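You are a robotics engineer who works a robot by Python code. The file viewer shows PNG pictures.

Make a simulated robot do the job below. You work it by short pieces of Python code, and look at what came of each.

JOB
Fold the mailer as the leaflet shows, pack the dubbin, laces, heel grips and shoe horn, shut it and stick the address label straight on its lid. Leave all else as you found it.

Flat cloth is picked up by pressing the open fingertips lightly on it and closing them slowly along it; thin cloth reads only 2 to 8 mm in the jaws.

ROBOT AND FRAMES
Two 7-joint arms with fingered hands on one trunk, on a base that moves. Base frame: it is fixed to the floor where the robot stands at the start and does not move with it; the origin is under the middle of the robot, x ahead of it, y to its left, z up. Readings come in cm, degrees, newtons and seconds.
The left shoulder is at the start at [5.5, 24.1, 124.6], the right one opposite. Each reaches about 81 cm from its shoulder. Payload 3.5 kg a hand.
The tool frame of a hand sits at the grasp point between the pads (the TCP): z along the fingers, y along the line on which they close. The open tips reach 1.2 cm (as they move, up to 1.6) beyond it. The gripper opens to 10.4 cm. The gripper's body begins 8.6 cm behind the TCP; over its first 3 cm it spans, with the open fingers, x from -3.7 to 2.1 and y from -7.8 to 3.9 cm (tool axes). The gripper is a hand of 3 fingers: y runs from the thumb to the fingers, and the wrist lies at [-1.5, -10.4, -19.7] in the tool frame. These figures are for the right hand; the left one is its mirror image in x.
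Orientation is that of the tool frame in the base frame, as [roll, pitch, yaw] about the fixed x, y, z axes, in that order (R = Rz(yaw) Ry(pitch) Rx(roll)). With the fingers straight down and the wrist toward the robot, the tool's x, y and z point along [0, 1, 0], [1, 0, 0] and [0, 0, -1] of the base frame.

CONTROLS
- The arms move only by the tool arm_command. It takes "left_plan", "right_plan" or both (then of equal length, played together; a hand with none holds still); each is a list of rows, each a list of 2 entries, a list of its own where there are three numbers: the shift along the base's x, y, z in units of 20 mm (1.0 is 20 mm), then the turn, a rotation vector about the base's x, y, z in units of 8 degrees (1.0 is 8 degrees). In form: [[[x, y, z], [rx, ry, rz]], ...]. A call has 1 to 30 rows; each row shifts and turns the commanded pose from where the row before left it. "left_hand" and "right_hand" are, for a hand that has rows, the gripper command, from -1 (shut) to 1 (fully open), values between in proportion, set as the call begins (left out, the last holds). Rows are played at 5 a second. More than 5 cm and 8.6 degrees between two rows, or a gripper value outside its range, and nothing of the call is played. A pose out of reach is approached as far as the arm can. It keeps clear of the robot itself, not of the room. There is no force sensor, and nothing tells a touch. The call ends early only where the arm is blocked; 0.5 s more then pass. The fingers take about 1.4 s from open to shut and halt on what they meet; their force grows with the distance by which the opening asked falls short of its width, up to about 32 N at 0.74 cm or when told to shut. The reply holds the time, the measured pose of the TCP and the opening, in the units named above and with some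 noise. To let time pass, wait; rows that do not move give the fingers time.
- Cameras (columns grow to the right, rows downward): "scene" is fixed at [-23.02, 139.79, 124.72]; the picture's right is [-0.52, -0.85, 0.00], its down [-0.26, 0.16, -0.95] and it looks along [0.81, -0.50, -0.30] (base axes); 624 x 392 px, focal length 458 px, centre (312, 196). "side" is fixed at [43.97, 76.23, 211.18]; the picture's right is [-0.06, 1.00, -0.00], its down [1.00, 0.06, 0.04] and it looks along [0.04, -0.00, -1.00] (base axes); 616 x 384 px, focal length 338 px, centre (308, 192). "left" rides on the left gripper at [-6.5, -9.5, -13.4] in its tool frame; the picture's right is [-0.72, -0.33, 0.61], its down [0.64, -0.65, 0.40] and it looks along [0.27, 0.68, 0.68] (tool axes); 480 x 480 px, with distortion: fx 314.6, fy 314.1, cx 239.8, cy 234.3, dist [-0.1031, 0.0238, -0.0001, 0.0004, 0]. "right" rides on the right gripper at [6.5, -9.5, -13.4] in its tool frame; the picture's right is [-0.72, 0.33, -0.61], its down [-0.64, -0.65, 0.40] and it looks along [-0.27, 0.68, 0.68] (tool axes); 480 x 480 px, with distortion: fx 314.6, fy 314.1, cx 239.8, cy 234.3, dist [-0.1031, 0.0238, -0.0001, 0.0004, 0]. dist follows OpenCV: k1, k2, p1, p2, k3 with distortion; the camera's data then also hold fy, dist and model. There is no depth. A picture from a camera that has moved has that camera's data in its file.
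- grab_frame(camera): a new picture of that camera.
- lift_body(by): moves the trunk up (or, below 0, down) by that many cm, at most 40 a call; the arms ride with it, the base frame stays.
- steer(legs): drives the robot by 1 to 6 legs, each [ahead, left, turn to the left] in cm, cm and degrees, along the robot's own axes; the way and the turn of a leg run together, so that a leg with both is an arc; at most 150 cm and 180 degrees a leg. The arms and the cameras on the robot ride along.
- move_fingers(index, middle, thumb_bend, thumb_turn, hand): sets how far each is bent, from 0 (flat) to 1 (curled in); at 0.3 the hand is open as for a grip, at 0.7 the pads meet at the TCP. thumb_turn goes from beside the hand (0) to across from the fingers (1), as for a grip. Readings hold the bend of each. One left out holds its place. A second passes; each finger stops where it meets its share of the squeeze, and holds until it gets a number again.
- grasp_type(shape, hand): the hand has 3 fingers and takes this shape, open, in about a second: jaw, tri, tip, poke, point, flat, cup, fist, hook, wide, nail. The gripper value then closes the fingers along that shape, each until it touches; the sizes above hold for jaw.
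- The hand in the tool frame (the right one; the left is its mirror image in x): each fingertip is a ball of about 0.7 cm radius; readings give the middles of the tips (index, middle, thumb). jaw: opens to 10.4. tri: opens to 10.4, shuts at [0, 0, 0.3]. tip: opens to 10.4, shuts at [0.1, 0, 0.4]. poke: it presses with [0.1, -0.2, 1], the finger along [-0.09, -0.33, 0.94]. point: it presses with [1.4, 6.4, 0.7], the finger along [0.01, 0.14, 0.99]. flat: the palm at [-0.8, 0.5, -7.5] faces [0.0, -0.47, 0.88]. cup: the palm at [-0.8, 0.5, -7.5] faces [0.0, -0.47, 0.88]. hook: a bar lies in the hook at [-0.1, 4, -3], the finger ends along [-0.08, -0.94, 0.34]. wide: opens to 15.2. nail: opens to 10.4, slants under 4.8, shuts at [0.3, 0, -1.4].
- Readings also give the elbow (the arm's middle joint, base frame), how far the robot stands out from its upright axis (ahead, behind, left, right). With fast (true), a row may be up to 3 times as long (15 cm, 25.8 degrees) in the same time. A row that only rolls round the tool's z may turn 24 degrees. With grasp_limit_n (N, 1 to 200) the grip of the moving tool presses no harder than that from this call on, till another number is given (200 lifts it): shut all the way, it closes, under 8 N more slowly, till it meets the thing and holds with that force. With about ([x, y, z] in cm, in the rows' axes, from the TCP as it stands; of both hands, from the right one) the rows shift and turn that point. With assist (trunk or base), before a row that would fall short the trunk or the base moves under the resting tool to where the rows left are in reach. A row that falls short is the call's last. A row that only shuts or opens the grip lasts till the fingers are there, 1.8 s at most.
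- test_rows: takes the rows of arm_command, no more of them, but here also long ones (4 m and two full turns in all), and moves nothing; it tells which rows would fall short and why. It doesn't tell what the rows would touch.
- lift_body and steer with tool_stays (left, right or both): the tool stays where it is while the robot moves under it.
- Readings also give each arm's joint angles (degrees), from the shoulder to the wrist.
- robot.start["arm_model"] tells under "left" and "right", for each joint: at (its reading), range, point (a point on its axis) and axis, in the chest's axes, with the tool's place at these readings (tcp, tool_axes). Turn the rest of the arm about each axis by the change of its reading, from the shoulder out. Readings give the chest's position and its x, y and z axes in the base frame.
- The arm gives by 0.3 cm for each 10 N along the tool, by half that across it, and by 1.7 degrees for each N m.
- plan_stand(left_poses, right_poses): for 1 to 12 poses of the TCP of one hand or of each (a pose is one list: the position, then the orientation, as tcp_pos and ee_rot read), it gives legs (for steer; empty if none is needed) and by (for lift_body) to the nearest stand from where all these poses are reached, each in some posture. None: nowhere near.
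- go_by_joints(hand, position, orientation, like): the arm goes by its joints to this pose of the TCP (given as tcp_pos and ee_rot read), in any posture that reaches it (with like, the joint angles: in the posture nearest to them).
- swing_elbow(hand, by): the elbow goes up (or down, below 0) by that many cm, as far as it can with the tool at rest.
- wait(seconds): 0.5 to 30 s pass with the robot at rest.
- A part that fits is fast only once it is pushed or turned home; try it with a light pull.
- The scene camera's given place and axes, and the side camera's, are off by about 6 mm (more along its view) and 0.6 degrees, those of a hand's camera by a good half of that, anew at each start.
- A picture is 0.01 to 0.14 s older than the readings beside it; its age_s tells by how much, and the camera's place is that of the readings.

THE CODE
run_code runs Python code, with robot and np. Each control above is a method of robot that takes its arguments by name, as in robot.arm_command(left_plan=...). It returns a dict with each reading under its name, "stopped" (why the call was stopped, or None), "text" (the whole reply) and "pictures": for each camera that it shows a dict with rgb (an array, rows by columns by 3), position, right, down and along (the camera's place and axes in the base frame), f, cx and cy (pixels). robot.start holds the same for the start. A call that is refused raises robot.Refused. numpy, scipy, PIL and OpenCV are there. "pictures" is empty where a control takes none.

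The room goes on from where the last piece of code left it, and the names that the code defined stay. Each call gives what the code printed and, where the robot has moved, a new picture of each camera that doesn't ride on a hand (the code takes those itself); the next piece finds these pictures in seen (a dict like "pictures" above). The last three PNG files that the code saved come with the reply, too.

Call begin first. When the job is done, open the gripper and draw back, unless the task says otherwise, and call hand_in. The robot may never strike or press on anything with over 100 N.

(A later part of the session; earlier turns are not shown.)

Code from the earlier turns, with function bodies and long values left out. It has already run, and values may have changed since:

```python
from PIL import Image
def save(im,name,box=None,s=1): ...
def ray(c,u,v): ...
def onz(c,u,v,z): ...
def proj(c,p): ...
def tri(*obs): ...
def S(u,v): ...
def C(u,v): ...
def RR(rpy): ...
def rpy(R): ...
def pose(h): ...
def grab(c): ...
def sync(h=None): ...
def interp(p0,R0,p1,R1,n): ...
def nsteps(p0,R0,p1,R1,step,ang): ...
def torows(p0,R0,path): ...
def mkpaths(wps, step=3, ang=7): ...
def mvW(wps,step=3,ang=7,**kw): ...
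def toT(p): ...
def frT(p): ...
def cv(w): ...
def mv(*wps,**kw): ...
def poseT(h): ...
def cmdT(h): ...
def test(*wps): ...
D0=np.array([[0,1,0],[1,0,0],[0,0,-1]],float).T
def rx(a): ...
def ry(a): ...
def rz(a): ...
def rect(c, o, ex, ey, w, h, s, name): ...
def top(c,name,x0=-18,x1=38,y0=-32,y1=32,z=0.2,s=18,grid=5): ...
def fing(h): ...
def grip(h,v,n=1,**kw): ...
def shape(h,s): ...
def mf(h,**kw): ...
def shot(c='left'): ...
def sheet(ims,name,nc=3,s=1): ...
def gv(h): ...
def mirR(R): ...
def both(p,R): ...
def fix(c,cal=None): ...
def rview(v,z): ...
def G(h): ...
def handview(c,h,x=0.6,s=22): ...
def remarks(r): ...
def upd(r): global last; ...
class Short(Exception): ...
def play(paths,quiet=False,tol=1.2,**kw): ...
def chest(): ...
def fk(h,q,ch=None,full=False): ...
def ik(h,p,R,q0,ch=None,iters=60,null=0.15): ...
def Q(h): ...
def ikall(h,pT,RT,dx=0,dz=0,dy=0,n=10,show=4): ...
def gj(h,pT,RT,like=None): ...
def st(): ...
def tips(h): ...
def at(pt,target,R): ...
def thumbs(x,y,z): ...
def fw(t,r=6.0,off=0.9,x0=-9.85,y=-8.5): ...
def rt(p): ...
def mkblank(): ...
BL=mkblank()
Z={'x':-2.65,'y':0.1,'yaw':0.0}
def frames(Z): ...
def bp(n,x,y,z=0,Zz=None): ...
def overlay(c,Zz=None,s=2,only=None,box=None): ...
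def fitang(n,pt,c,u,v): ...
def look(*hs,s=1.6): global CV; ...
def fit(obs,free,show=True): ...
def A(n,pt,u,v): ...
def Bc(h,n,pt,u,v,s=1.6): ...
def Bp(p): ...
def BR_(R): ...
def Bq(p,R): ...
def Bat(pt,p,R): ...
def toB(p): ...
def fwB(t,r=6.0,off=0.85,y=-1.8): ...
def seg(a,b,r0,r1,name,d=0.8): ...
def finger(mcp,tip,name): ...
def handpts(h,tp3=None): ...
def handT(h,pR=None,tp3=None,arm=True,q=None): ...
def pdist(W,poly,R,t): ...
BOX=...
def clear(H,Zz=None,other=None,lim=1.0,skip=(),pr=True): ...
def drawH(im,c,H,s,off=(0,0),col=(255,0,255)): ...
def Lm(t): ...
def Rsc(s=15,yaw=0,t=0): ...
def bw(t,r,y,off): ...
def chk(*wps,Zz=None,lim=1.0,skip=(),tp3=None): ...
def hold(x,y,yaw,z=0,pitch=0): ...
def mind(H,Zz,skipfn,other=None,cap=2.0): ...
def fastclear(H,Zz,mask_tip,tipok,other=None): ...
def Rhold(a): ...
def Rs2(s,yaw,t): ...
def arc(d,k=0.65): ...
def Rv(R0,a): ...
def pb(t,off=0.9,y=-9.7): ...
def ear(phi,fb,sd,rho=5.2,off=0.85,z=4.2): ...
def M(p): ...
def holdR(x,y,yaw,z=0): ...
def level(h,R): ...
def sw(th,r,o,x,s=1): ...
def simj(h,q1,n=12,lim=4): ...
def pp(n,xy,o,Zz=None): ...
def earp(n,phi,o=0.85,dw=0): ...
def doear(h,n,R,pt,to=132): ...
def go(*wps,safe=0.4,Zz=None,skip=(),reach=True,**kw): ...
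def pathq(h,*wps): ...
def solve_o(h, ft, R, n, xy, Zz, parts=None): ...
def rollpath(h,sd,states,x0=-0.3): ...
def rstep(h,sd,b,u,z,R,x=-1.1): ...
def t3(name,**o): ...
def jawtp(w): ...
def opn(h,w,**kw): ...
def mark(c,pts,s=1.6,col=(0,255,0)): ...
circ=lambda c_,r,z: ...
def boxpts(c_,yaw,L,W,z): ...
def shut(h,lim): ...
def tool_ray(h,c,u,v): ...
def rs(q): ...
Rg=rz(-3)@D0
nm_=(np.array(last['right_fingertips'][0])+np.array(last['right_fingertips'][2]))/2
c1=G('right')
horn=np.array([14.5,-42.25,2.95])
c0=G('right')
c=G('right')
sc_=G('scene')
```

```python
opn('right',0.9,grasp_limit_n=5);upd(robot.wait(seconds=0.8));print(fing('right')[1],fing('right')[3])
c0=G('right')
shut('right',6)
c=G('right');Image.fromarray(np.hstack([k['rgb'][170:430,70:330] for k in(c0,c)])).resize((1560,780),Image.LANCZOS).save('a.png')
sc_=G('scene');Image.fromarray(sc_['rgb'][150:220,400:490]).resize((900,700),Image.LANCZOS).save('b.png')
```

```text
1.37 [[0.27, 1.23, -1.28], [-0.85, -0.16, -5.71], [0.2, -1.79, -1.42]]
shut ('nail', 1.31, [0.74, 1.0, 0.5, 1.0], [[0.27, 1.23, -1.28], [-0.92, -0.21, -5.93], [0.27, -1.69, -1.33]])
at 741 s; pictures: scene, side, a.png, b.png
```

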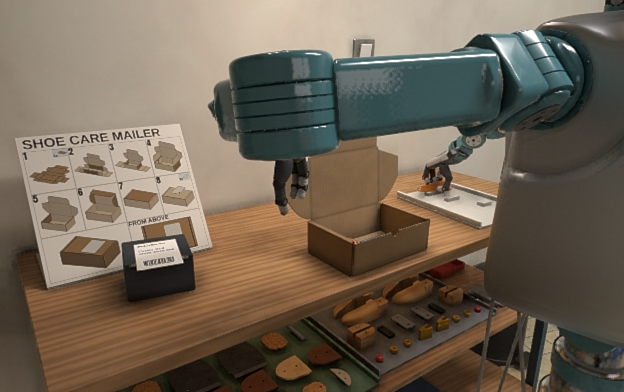

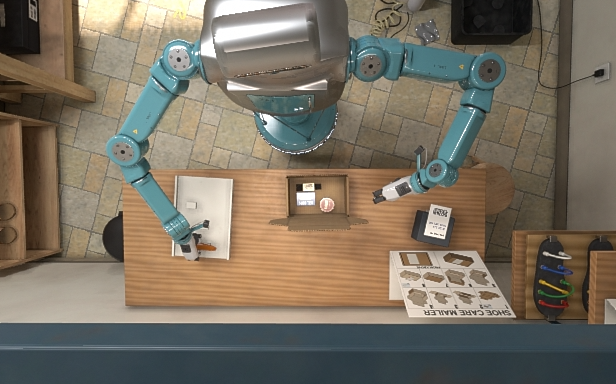

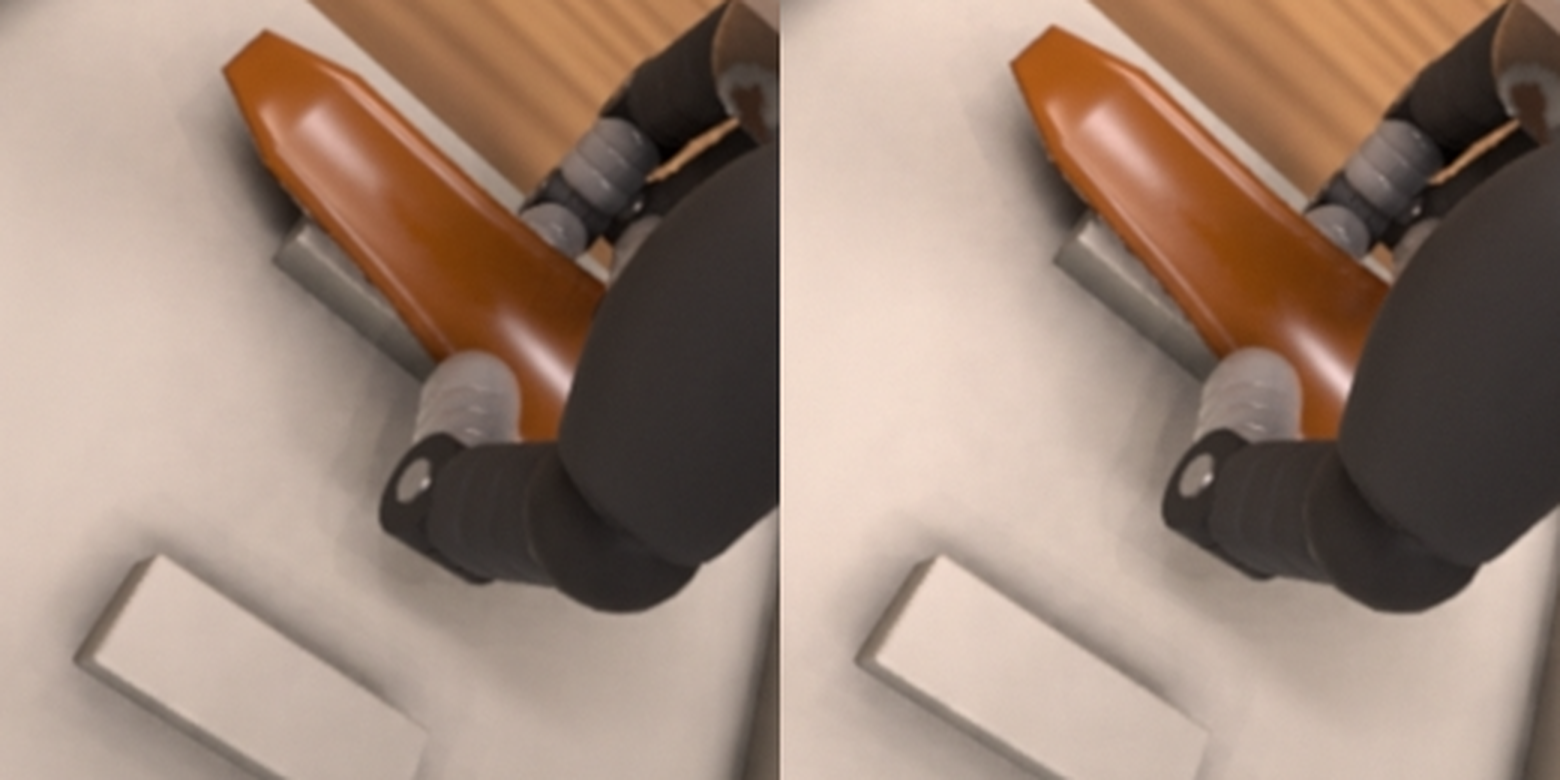

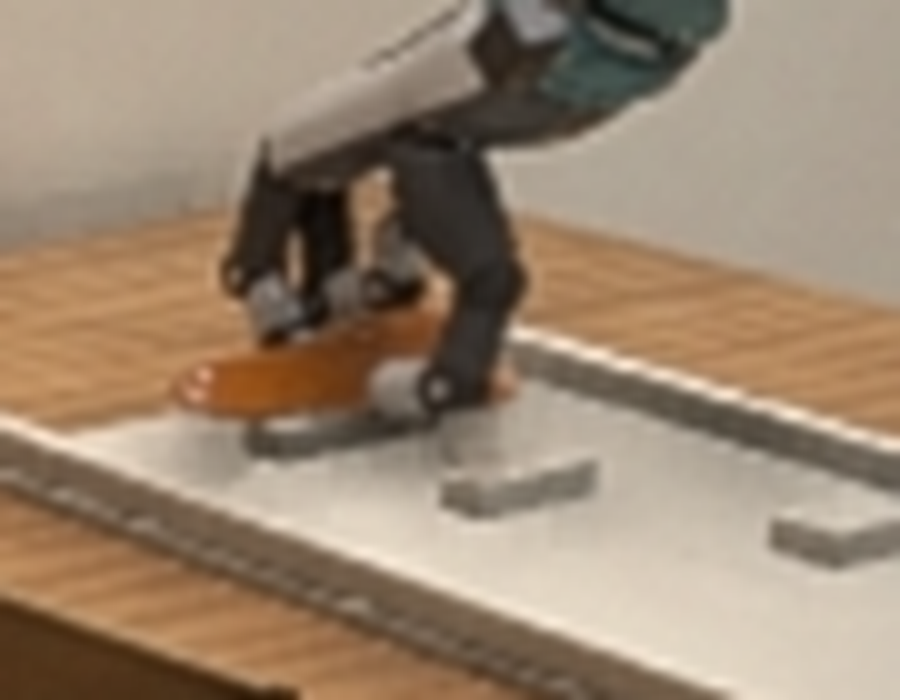

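```python
cs=[]
for dz in(0.6,1.6):
    mv({'right':at(nm_,horn+[0,0,dz],Rg)},step=0.4,quiet=True);upd(robot.wait(seconds=1.5));print(fing('right')[1],fing('right')[3]);cs.append(G('right'))
upd(robot.wait(seconds=3));print(fing('right')[1],fing('right')[3]);cs.append(G('right'))
Image.fromarray(np.hstack([k['rgb'][150:430,70:330] for k in cs])).resize((1560,560),Image.LANCZOS).save('a.png')
sc_=G('scene');Image.fromarray(sc_['rgb'][150:220,400:490]).resize((900,700),Image.LANCZOS).save('b.png')
```

```text
1.31 [[0.27, 1.23, -1.28], [-0.92, -0.21, -5.93], [0.27, -1.69, -1.33]]
1.31 [[0.27, 1.23, -1.28], [-0.92, -0.21, -5.93], [0.27, -1.69, -1.33]]
1.31 [[0.27, 1.23, -1.28], [-0.92, -0.21, -5.93], [0.27, -1.69, -1.33]]
at 749 s; pictures: scene, side, a.png, b.png
```

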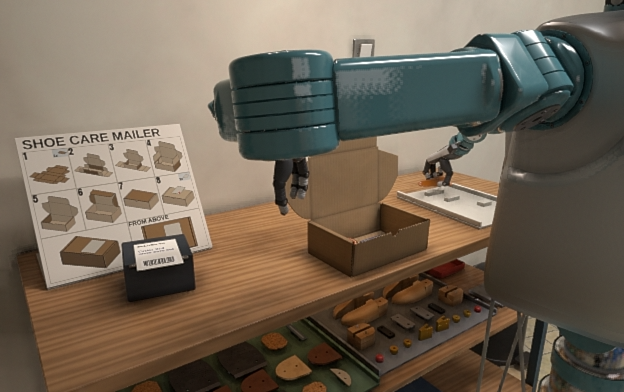

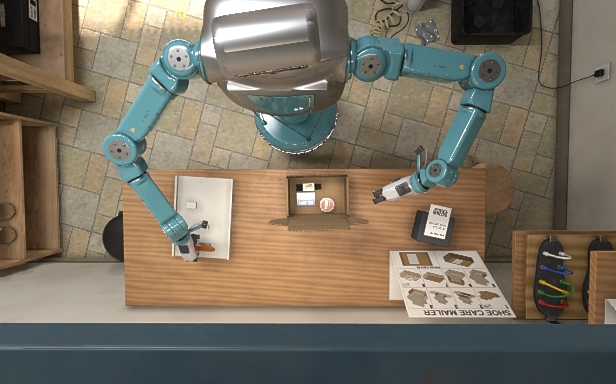

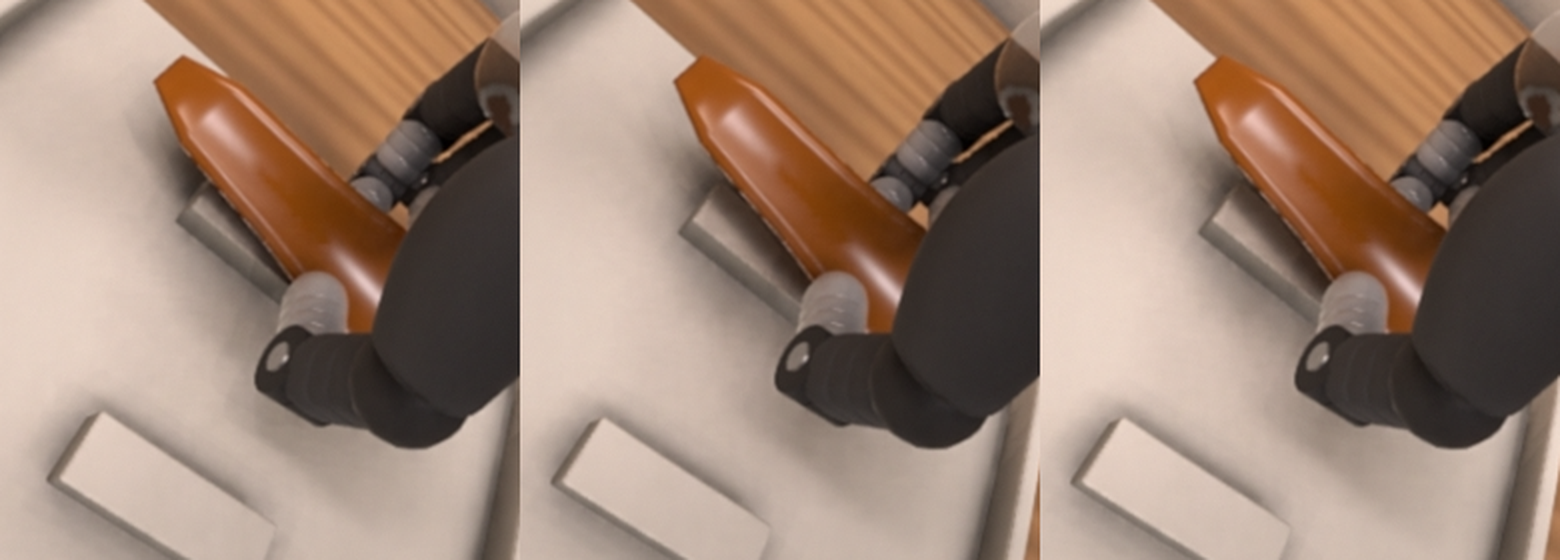

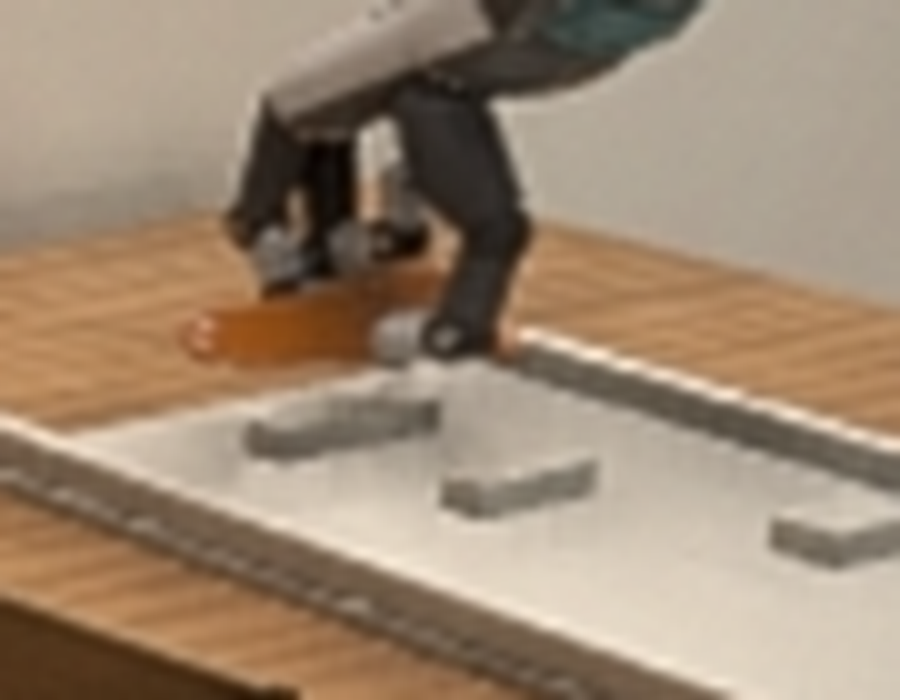

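```python
Rp_=rz(10)@D0
go({'right':at(nm_,[8,-36,5],Rg)},{'right':at(nm_,[-3.8,-21,5],rz(5)@D0)},step=1.4,ang=3);print(fing('right')[1])
assert fing('right')[1]>1.0
go({'right':at(nm_,[-4,-19,10.8],Rp_)},step=1.2,ang=3);print(fing('right')[1])
assert fing('right')[1]>1.0
go({'right':Bat(nm_,[0.2,-1.5,10.8],Rp_)},step=1.4);print(fing('right')[1])
go({'right':Bat(nm_,[0.2,-1.5,3.4],Rp_)},step=1.1,safe=0.2);print(fing('right')[1])
look('left','right')
```

```text
right at [ -3.81 -21.33   3.51] err [-0.06 -0.25 -0.03] ang 0.5 w 1.3 t 753.1
1.3
right at [ -3.98 -19.37   9.3 ] err [-0.03 -0.29 -0.05] ang 0.2 w 1.3 t 754.7
1.3
right at [-4.16  0.69  9.31] err [-0.16 -0.23 -0.03] ang 0.3 w 1.29 t 758.1
1.29
right at [-3.97  0.84  1.88] err [ 0.03 -0.08 -0.06] ang 0.2 w 1.29 t 760.0
1.29
at 760 s; pictures: scene, side, a.png, b.png
```

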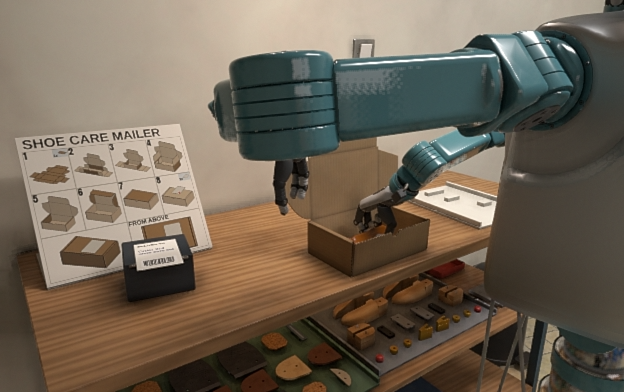

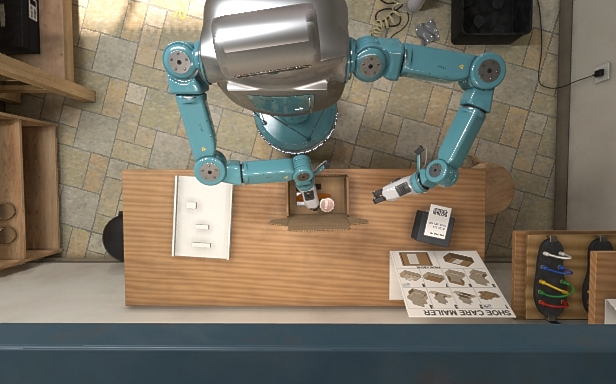

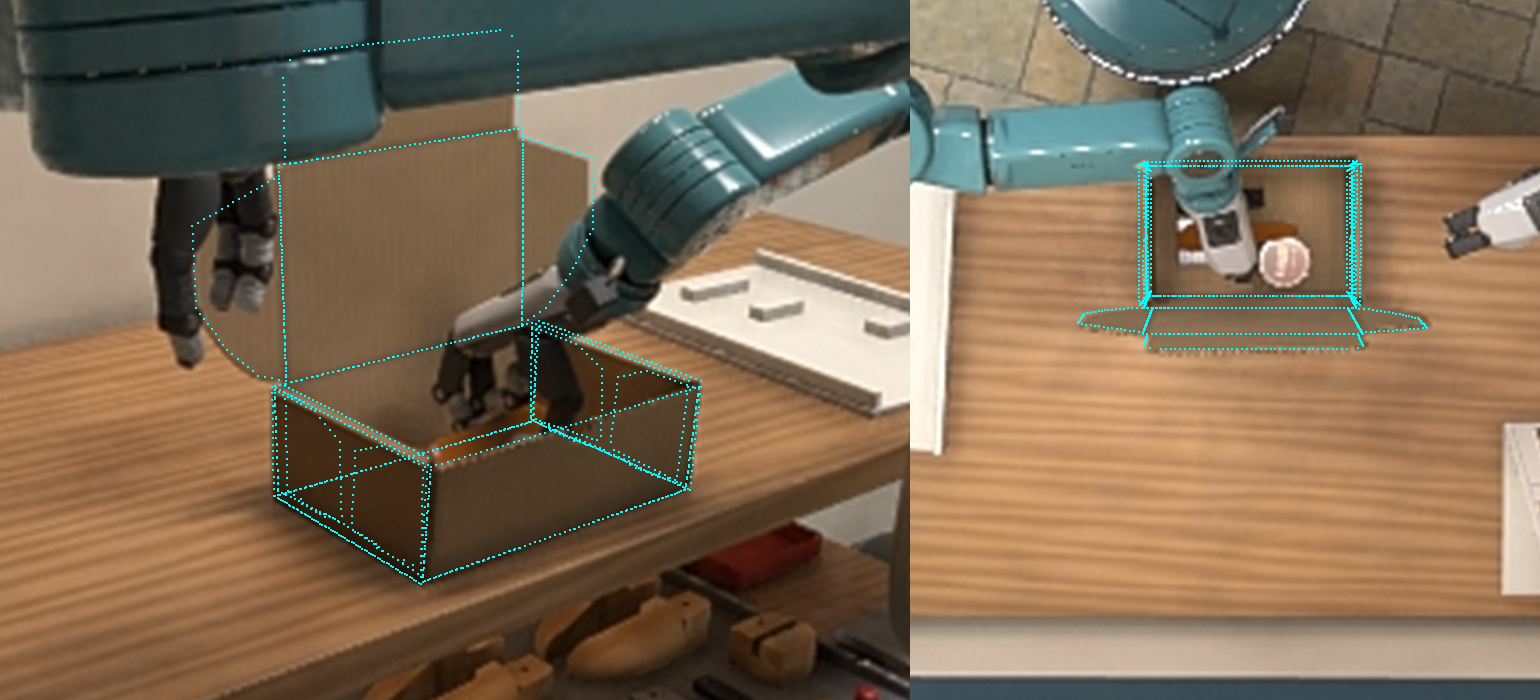

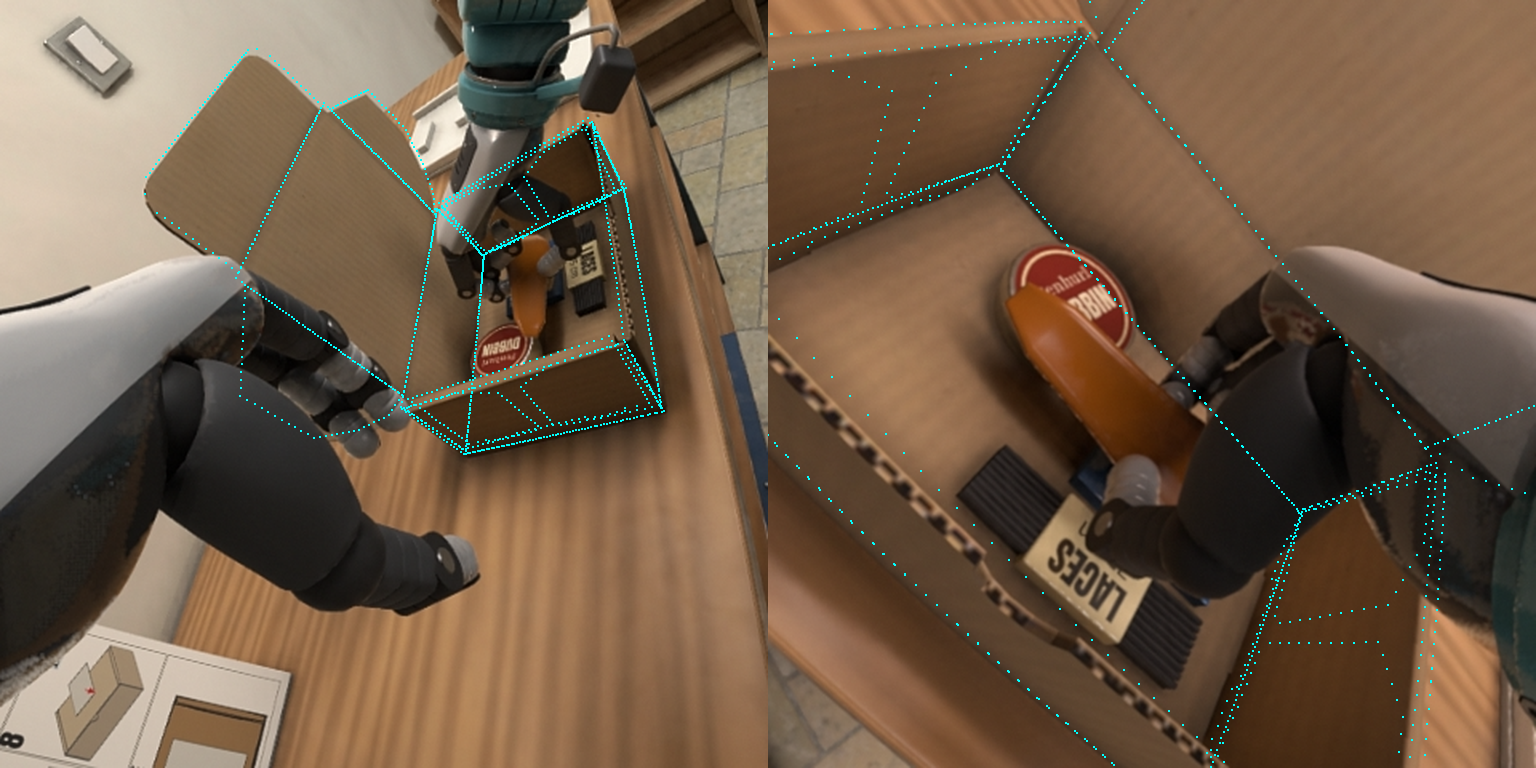

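```python
Rp_=rz(14)@D0
mv({'right':Bat(nm_,[0.1,-1.4,2.65],Rp_)},step=0.5)
opn('right',4.7,grasp_limit_n=200);upd(robot.wait(seconds=0.8));print(fing('right'))
mv({'right':Bat(nm_,[0.3,-1.4,4.5],Rp_)},step=0.6)
go({'right':Bat(nm_,[0.3,-1.4,10.5],Rp_)},safe=0.0,step=1.5)
go({'right':Bq([-2,-13,12],rz(45)@D0)})
look('left','right')
top(CV['right'],'c.png',-13,5,-10,15,z=1.2,s=36,grid=2)
```

```text
right at [-4.07  0.85  1.16] err [ 0.02 -0.17 -0.03] ang 0.4 w 1.29 t 760.7
('nail', 4.71, [0.6, 0.93, 0.39, 1.0], [[0.16, 3.12, -1.42], [-0.97, -0.41, -4.73], [0.12, -3.11, -1.49]])
right at [-3.86  0.83  2.83] err [ 0.03 -0.2  -0.22] ang 0.4 w 4.71 t 764.2
right at [-3.88  0.66  8.94] err [ 0.01 -0.37 -0.11] ang 0.4 w 4.71 t 765.5
right at [ -6.17 -10.78  11.95] err [ 0.08 -0.28 -0.05] ang 0.4 w 4.71 t 767.0
at 767 s; pictures: scene, side, a.png, b.png, c.png
```

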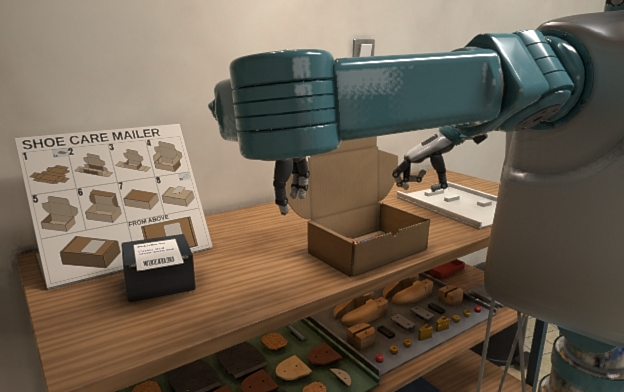

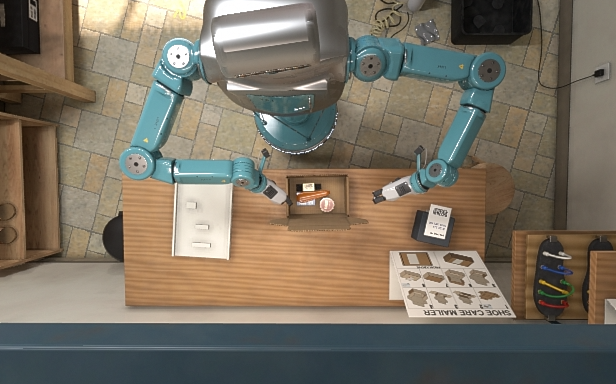

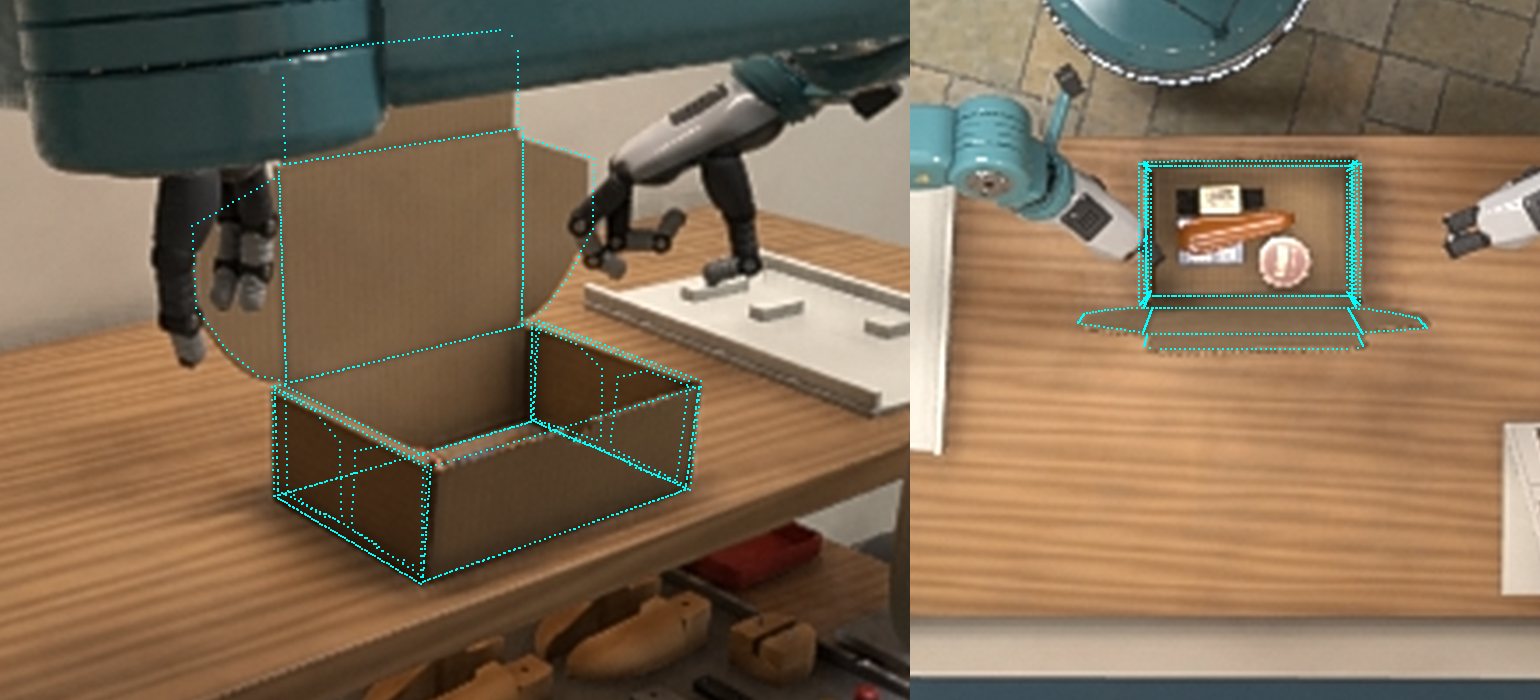

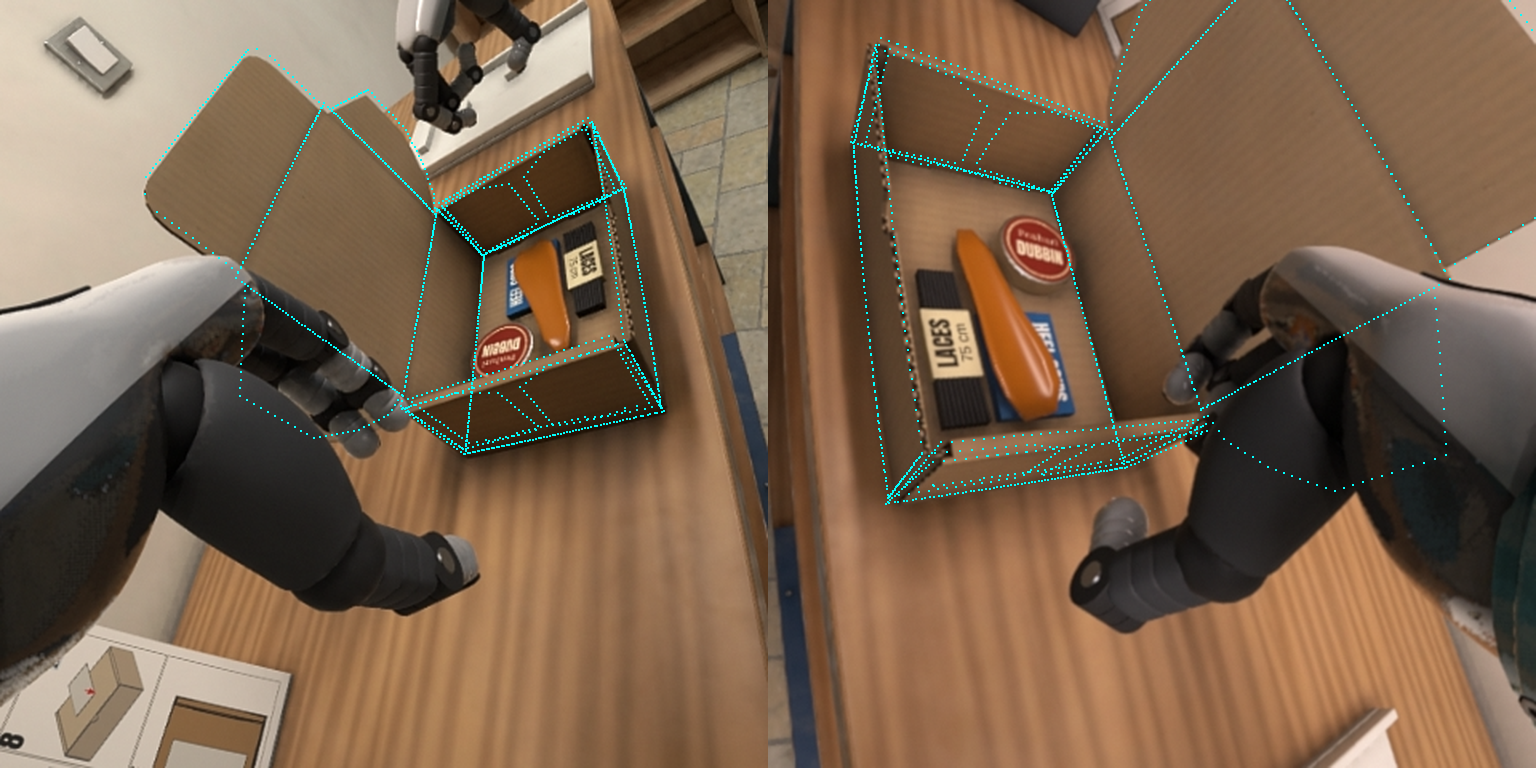

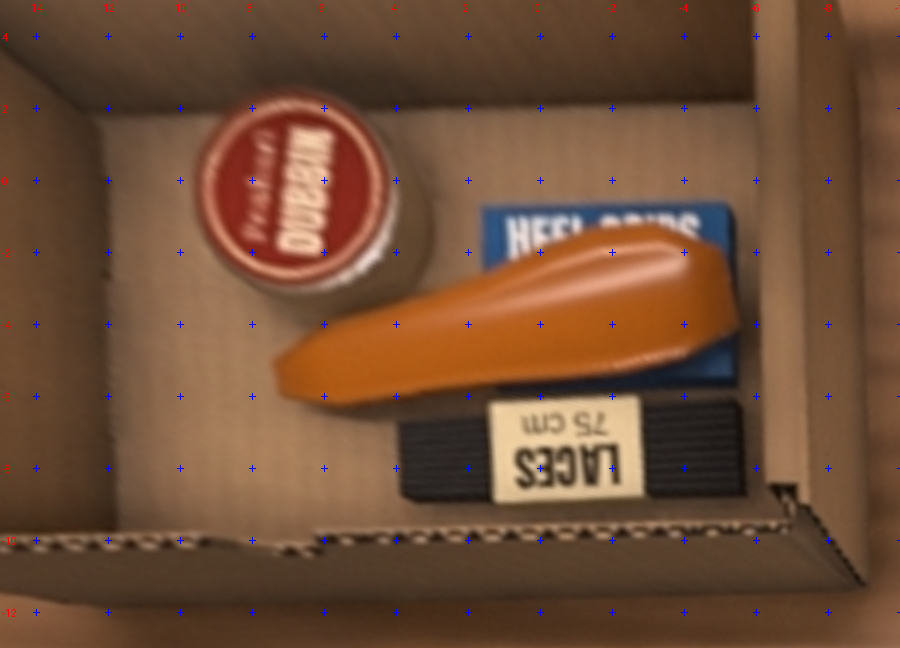

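```python
go({'right':([-8,-28,15],rz(70)@ry(-15)@D0)})
r=upd(robot.steer(legs=[[0,11,0]]));sync();st()
shape('right','point');shape('left','jaw');opn('left',4.5);upd(robot.wait(seconds=0.5));print(fing('right'),fing('left'))
Rw=rz(-90)@ry(-10)@D0
go({'left':Bq([-3,11,11.5],Rw)})
look('left','right')
```

```text
right at [ -7.81 -28.29  15.17] err [ 0.19 -0.29  0.17] ang 0.1 w 4.71 t 768.6
base [5.88, 75.85, 3.4] chest [-44.31   2.6   39.86] [-31.2, 44.2]
left [-6.91 35.6  17.06] [ 57.   87.5 -58.6 111.6 121.1 -48.4 -52.1] elbow [-38.77  56.61  38.31]
right [ -7.87 -17.05  15.07] [  91.1   75.5 -100.5  121.7  114.5  -32.3  -44. ] elbow [-31.99 -50.04  38.05]
('point', 9.61, [0.29, 1.0, 0.99, 0.87], [[1.33, 6.2, -0.05], [-1.07, -0.64, -5.71], [1.76, 3.1, -2.7]]) ('jaw', 4.52, [0.53, 0.53, 0.52, 1.0], [[-0.58, 2.91, 0.39], [1.12, 2.87, 0.33], [0.03, -3.07, 0.26]])
left at [-7.25 13.37 11.44] err [-0.   -0.13 -0.06] ang 0.6 w 4.52 t 777.8
at 778 s; pictures: scene, side, a.png, b.png
```

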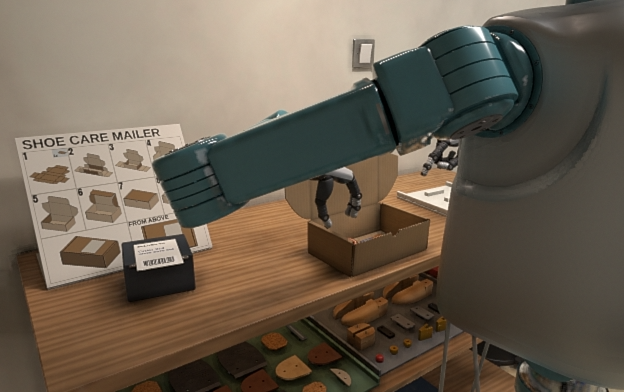

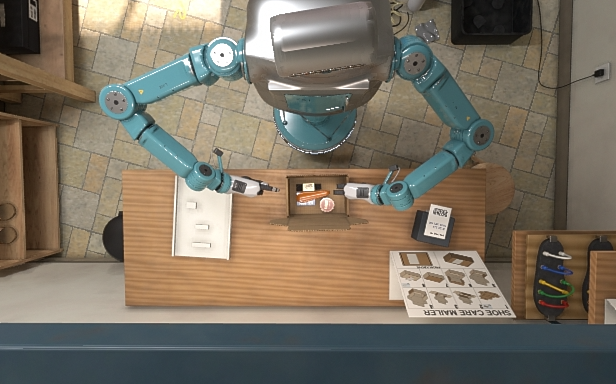

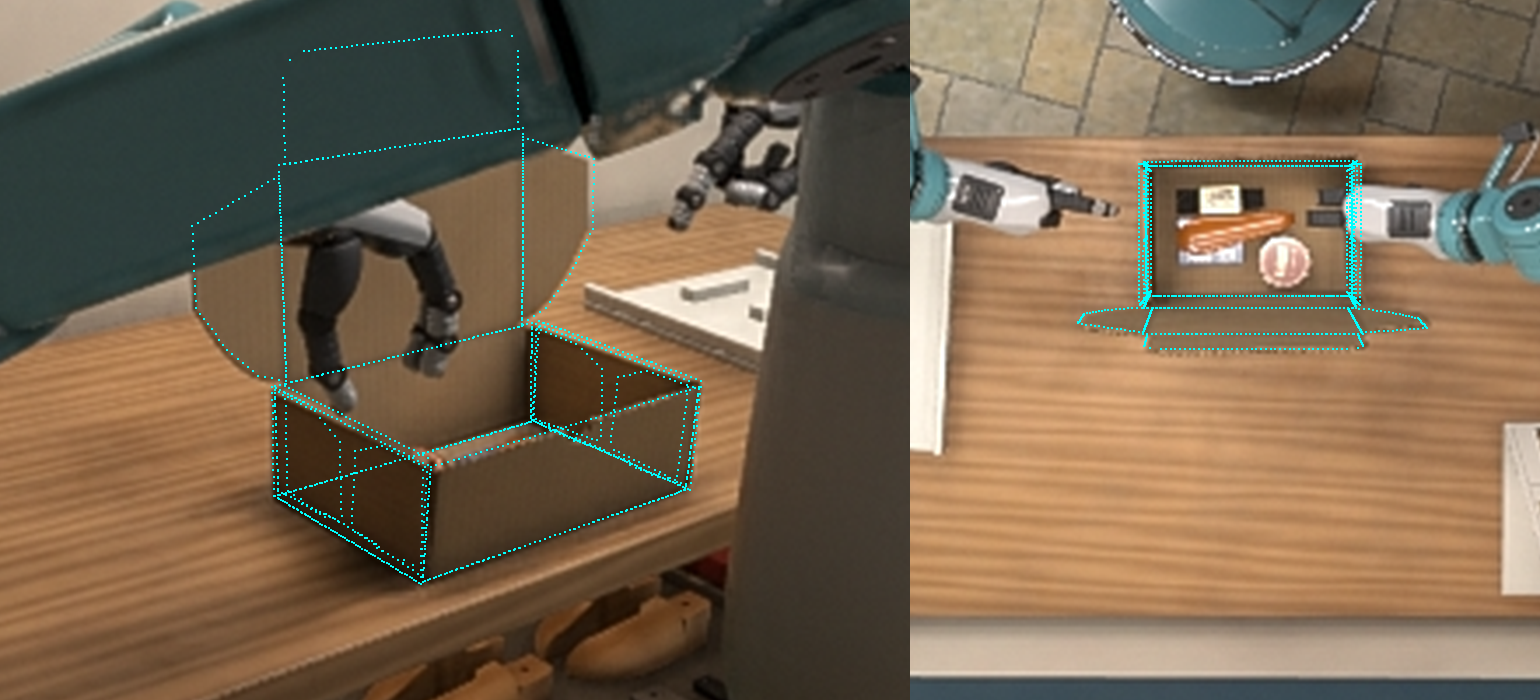

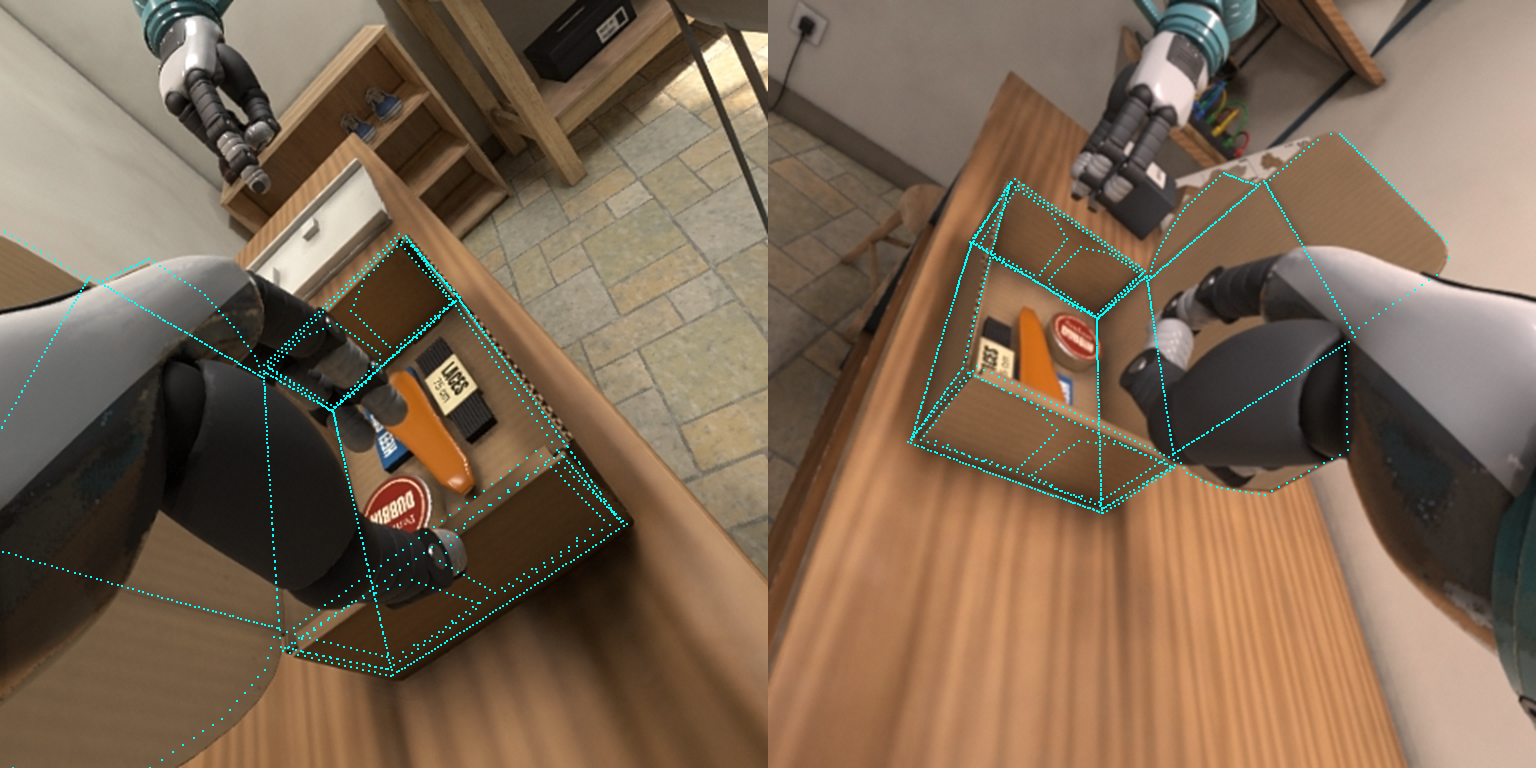

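```python
print(Z); print(BL); print(BOX)
st()
look('left','right')
```

```text
{'x': -4.25, 'y': 2.5, 'yaw': np.float64(0.0), 'F': 87, 'z': 0.05, 'pitch': 0, 'roll': 0, 'B': 86.5, 'lid': 0, 'dR': 4, 'eBR': 89, 'eFR': 90, 'eBL': 90, 'eFL': 90, 'sL': 89, 'sR': 88.5, 'pR': 90, 'iR': 91.5, 'pL': 90, 'iL': 91}
{'floor': (None, None, None, [(-7.15, -11.25), (7.15, -11.25), (7.15, 11.25), (-7.15, 11.25)]), 'F': ('floor', (-7.15, 0), (0, 1), [(-7.15, -11), (-14.35, -11), (-14.35, 11), (-7.15, 11)]), 'B': ('floor', (7.15, 0), (0, -1), [(7.15, -11), (14.45, -11), (14.45, 11), (7.15, 11)]), 'lid': ('B', (14.45, 0), (0, -1), [(14.45, -10.1), (28.35, -10.1), (28.35, 10.1), (14.45, 10.1)]), 'tuck': ('lid', (28.35, 0), (0, -1), [(28.35, -9.65), (33.6, -9.55), (34.6, -9.0), (35.05, -8), (35.05, 8), (34.6, 9), (33.6, 9.55), (28.35, 9.65)]), 'eFL': ('F', (0, 11), (1, 0), [(-7.45, 11), (-7.45, 17.3), (-7.85, 17.7), (-12.6, 17.7), (-13.9, 15.3), (-14.2, 11)]), 'eBL': ('B', (0, 11), (1, 0), [(7.45, 11), (7.45, 17.3), (7.85, 17.7), (12.6, 17.7), (13.9, 15.3), (14.2, 11)]), 'sL': ('floor', (0, 11.25), (1, 0), [(-7.3, 11.25), (-7.3, 18.7), (7.3, 18.7), (7.3, 11.25)]), 'pL': ('sL', (0, 18.7), (1, 0), [(-6.9, 18.7), (-6.9, 19.4), (6.9, 19.4), (6.9, 18.7)]), 'iL': ('pL', (0, 19.4), (1, 0), [(-6.9, 19.4), (-6.6, 26.45), (-5.1, 26.45), (-5, 26.7), (-2.6, 26.7), (-2.5, 26.45), (2.5, 26.45), (2.6, 26.7), (5, 26.7), (5.1, 26.45), (6.6, 26.45), (6.9, 19.4)]), 'dL': ('lid', (0, 10.1), (1, 0), [(14.6, 10.1), (15.4, 12.2), (17.5, 14.4), (20.5, 16.45), (25.5, 16.45), (27.7, 10.1)]), 'eFR': ('F', (0, -11), (-1, 0), [(-7.45, -11), (-7.45, -17.3), (-7.85, -17.7), (-12.6, -17.7), (-13.9, -15.3), (-14.2, -11)]), 'eBR': ('B', (0, -11), (-1, 0), [(7.45, -11), (7.45, -17.3), (7.85, -17.7), (12.6, -17.7), (13.9, -15.3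), (14.2, -11)]), 'sR': ('floor', (0, -11.25), (-1, 0), [(-7.3, -11.25), (-7.3, -18.7), (7.3, -18.7), (7.3, -11.25)]), 'pR': ('sR', (0, -18.7), (-1, 0), [(-6.9, -18.7), (-6.9, -19.4), (6.9, -19.4), (6.9, -18.7)]), 'iR': ('pR', (0, -19.4), (-1, 0), [(-6.9, -19.4), (-6.6, -26.45), (-5.1, -26.45), (-5, -26.7), (-2.6, -26.7), (-2.5, -26.45), (2.5, -26.45), (2.6, -26.7), (5, -26.7), (5.1, -26.45), (6.6, -26.45), (6.9, -19.4)]), 'dR': ('lid', (0, -10.1), (-1, 0), [(14.6, -10.1), (15.4, -12.2), (17.5, -14.4), (20.5, -16.45), (25.5, -16.45), (27.7, -10.1)])}
{'table': ([-14.5, -72, -4], [38.5, 68, -0.08]), 'tray': ([-12, -52, 0], [21, -29.5, 0.35]), 'disp': ([-6, 37.5, 0], [13, 54, 9.3]), 'leaf': ([17, 29.5, 0], [38, 65, 12]), 'leaf2': ([27, 29.5, 0], [38, 65, 27]), 'wall': ([39.5, -99, -9], [50, 99, 99]), 'rimL': ([-12, -32.3, 0], [21, -29.8, 1.95]), 'rimR': ([-12, -53, 0], [21, -50.7, 1.95])}
base [5.88, 75.89, 3.4] chest [-44.33   2.61  39.82] [-31.2, 44.2]
left [-7.25 13.37 11.44] [ 62.5  49.8 -66.4 109.6  99.3 -57.1 -44.2] elbow [-24.08  47.97  28.46]
right [ -7.88 -17.1   15.06] [  91.2   75.5 -100.4  121.8  114.4  -32.4  -43.9] elbow [-31.99 -50.04  38.05]
at 778 s; pictures: a.png, b.png
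```

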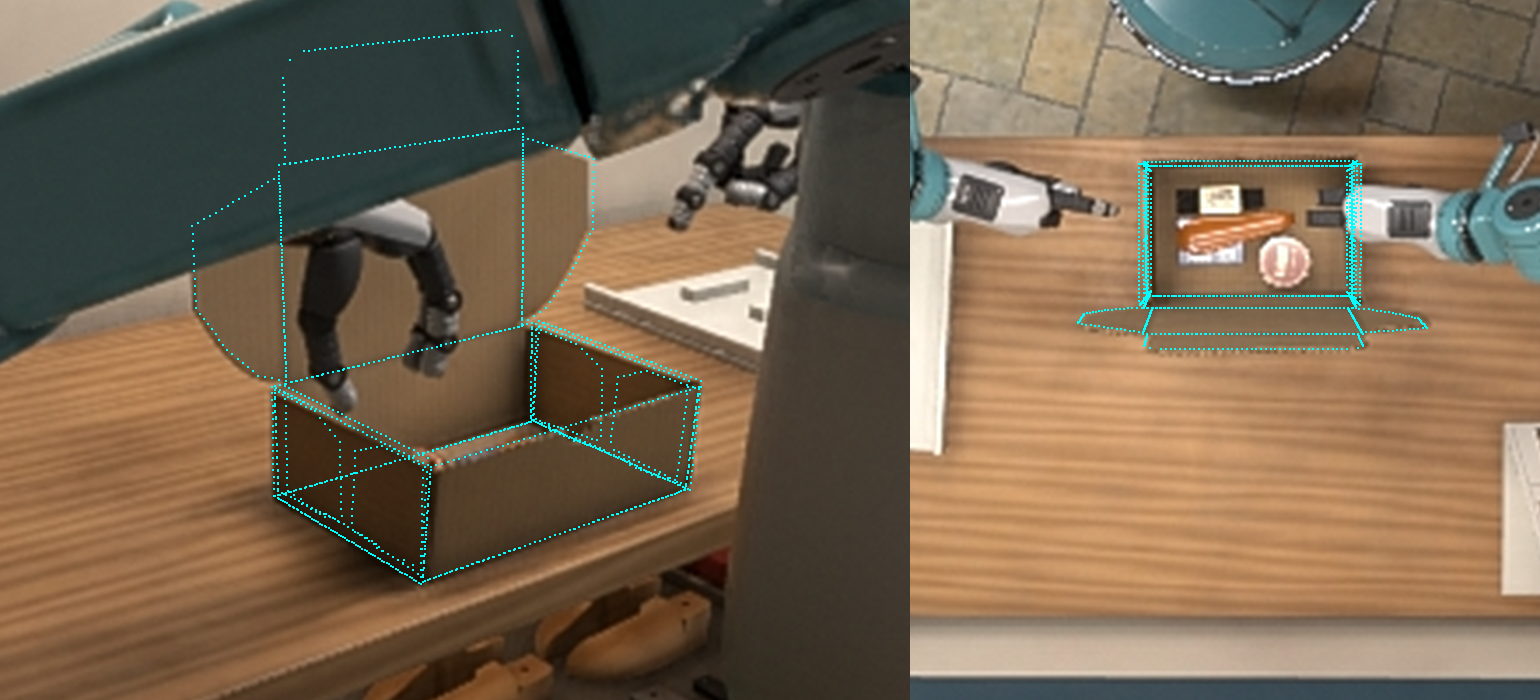

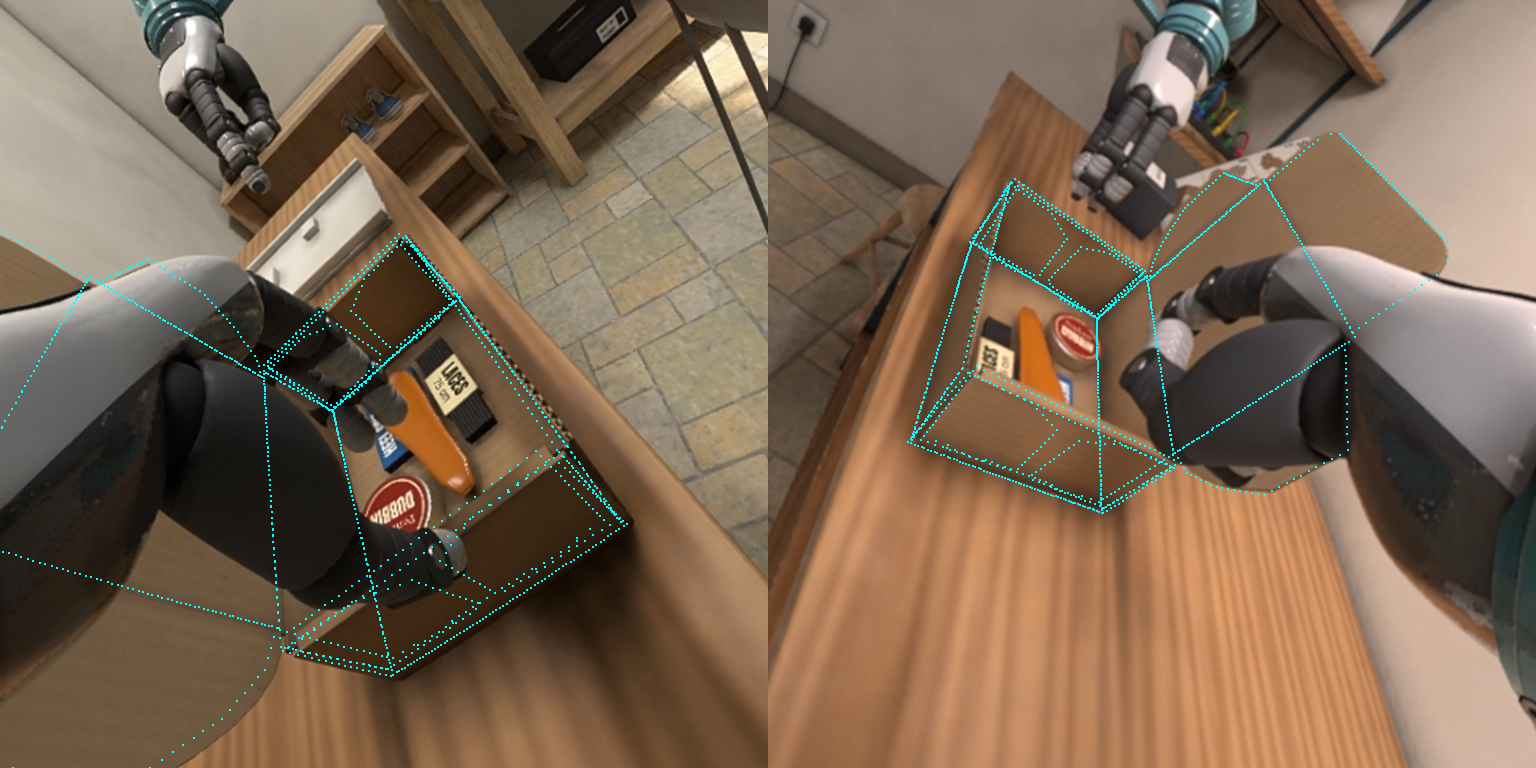

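```python
print(D0, fing('left'),fing('right'))
```

```text
[[ 0.  1.  0.]
 [ 1.  0.  0.]
 [ 0.  0. -1.]] ('jaw', 4.52, [0.53, 0.53, 0.52, 1.0], [[-0.58, 2.91, 0.39], [1.12, 2.87, 0.33], [0.03, -3.07, 0.26]]) ('point', 9.61, [0.29, 1.0, 0.99, 0.87], [[1.33, 6.2, -0.05], [-1.07, -0.64, -5.71], [1.76, 3.1, -2.7]])
at 778 s; pictures: none, as the robot has not moved
```

```python
Rw=rz(-90)@ry(-10)@D0
chk({'left':Bq([-3,10.9,5.4],Rw)},lim=1.5)
go({'left':Bq([-3,10.9,5.4],Rw)},step=1.2)
shut('left',12)
look('left','right');st()
```

```text
chk n 3 {} margin {'left': 36} err {'left': np.float64(0.0)}
left at [-7.28 13.32  5.19] err [-0.03 -0.08 -0.21] ang 0.5 w 4.52 t 779.3
shut ('jaw', 0.38, [0.7, 0.69, 0.67, 1.0], [[-0.57, 0.71, 0.47], [1.11, 0.76, 0.46], [-0.07, -1.15, 0.33]])
base [5.88, 75.89, 3.4] chest [-44.33   2.6   39.82] [-31.2, 44.2]
left [-7.36 13.32  5.16] [ 57.1  48.  -69.8 104.   97.6 -51.8 -51.5] elbow [-24.88  47.37  26.04]
right [ -7.88 -17.1   15.05] [  91.2   75.5 -100.4  121.8  114.4  -32.4  -43.9] elbow [-31.9  -50.03  38.03]
at 782 s; pictures: scene, side, a.png, b.png
```

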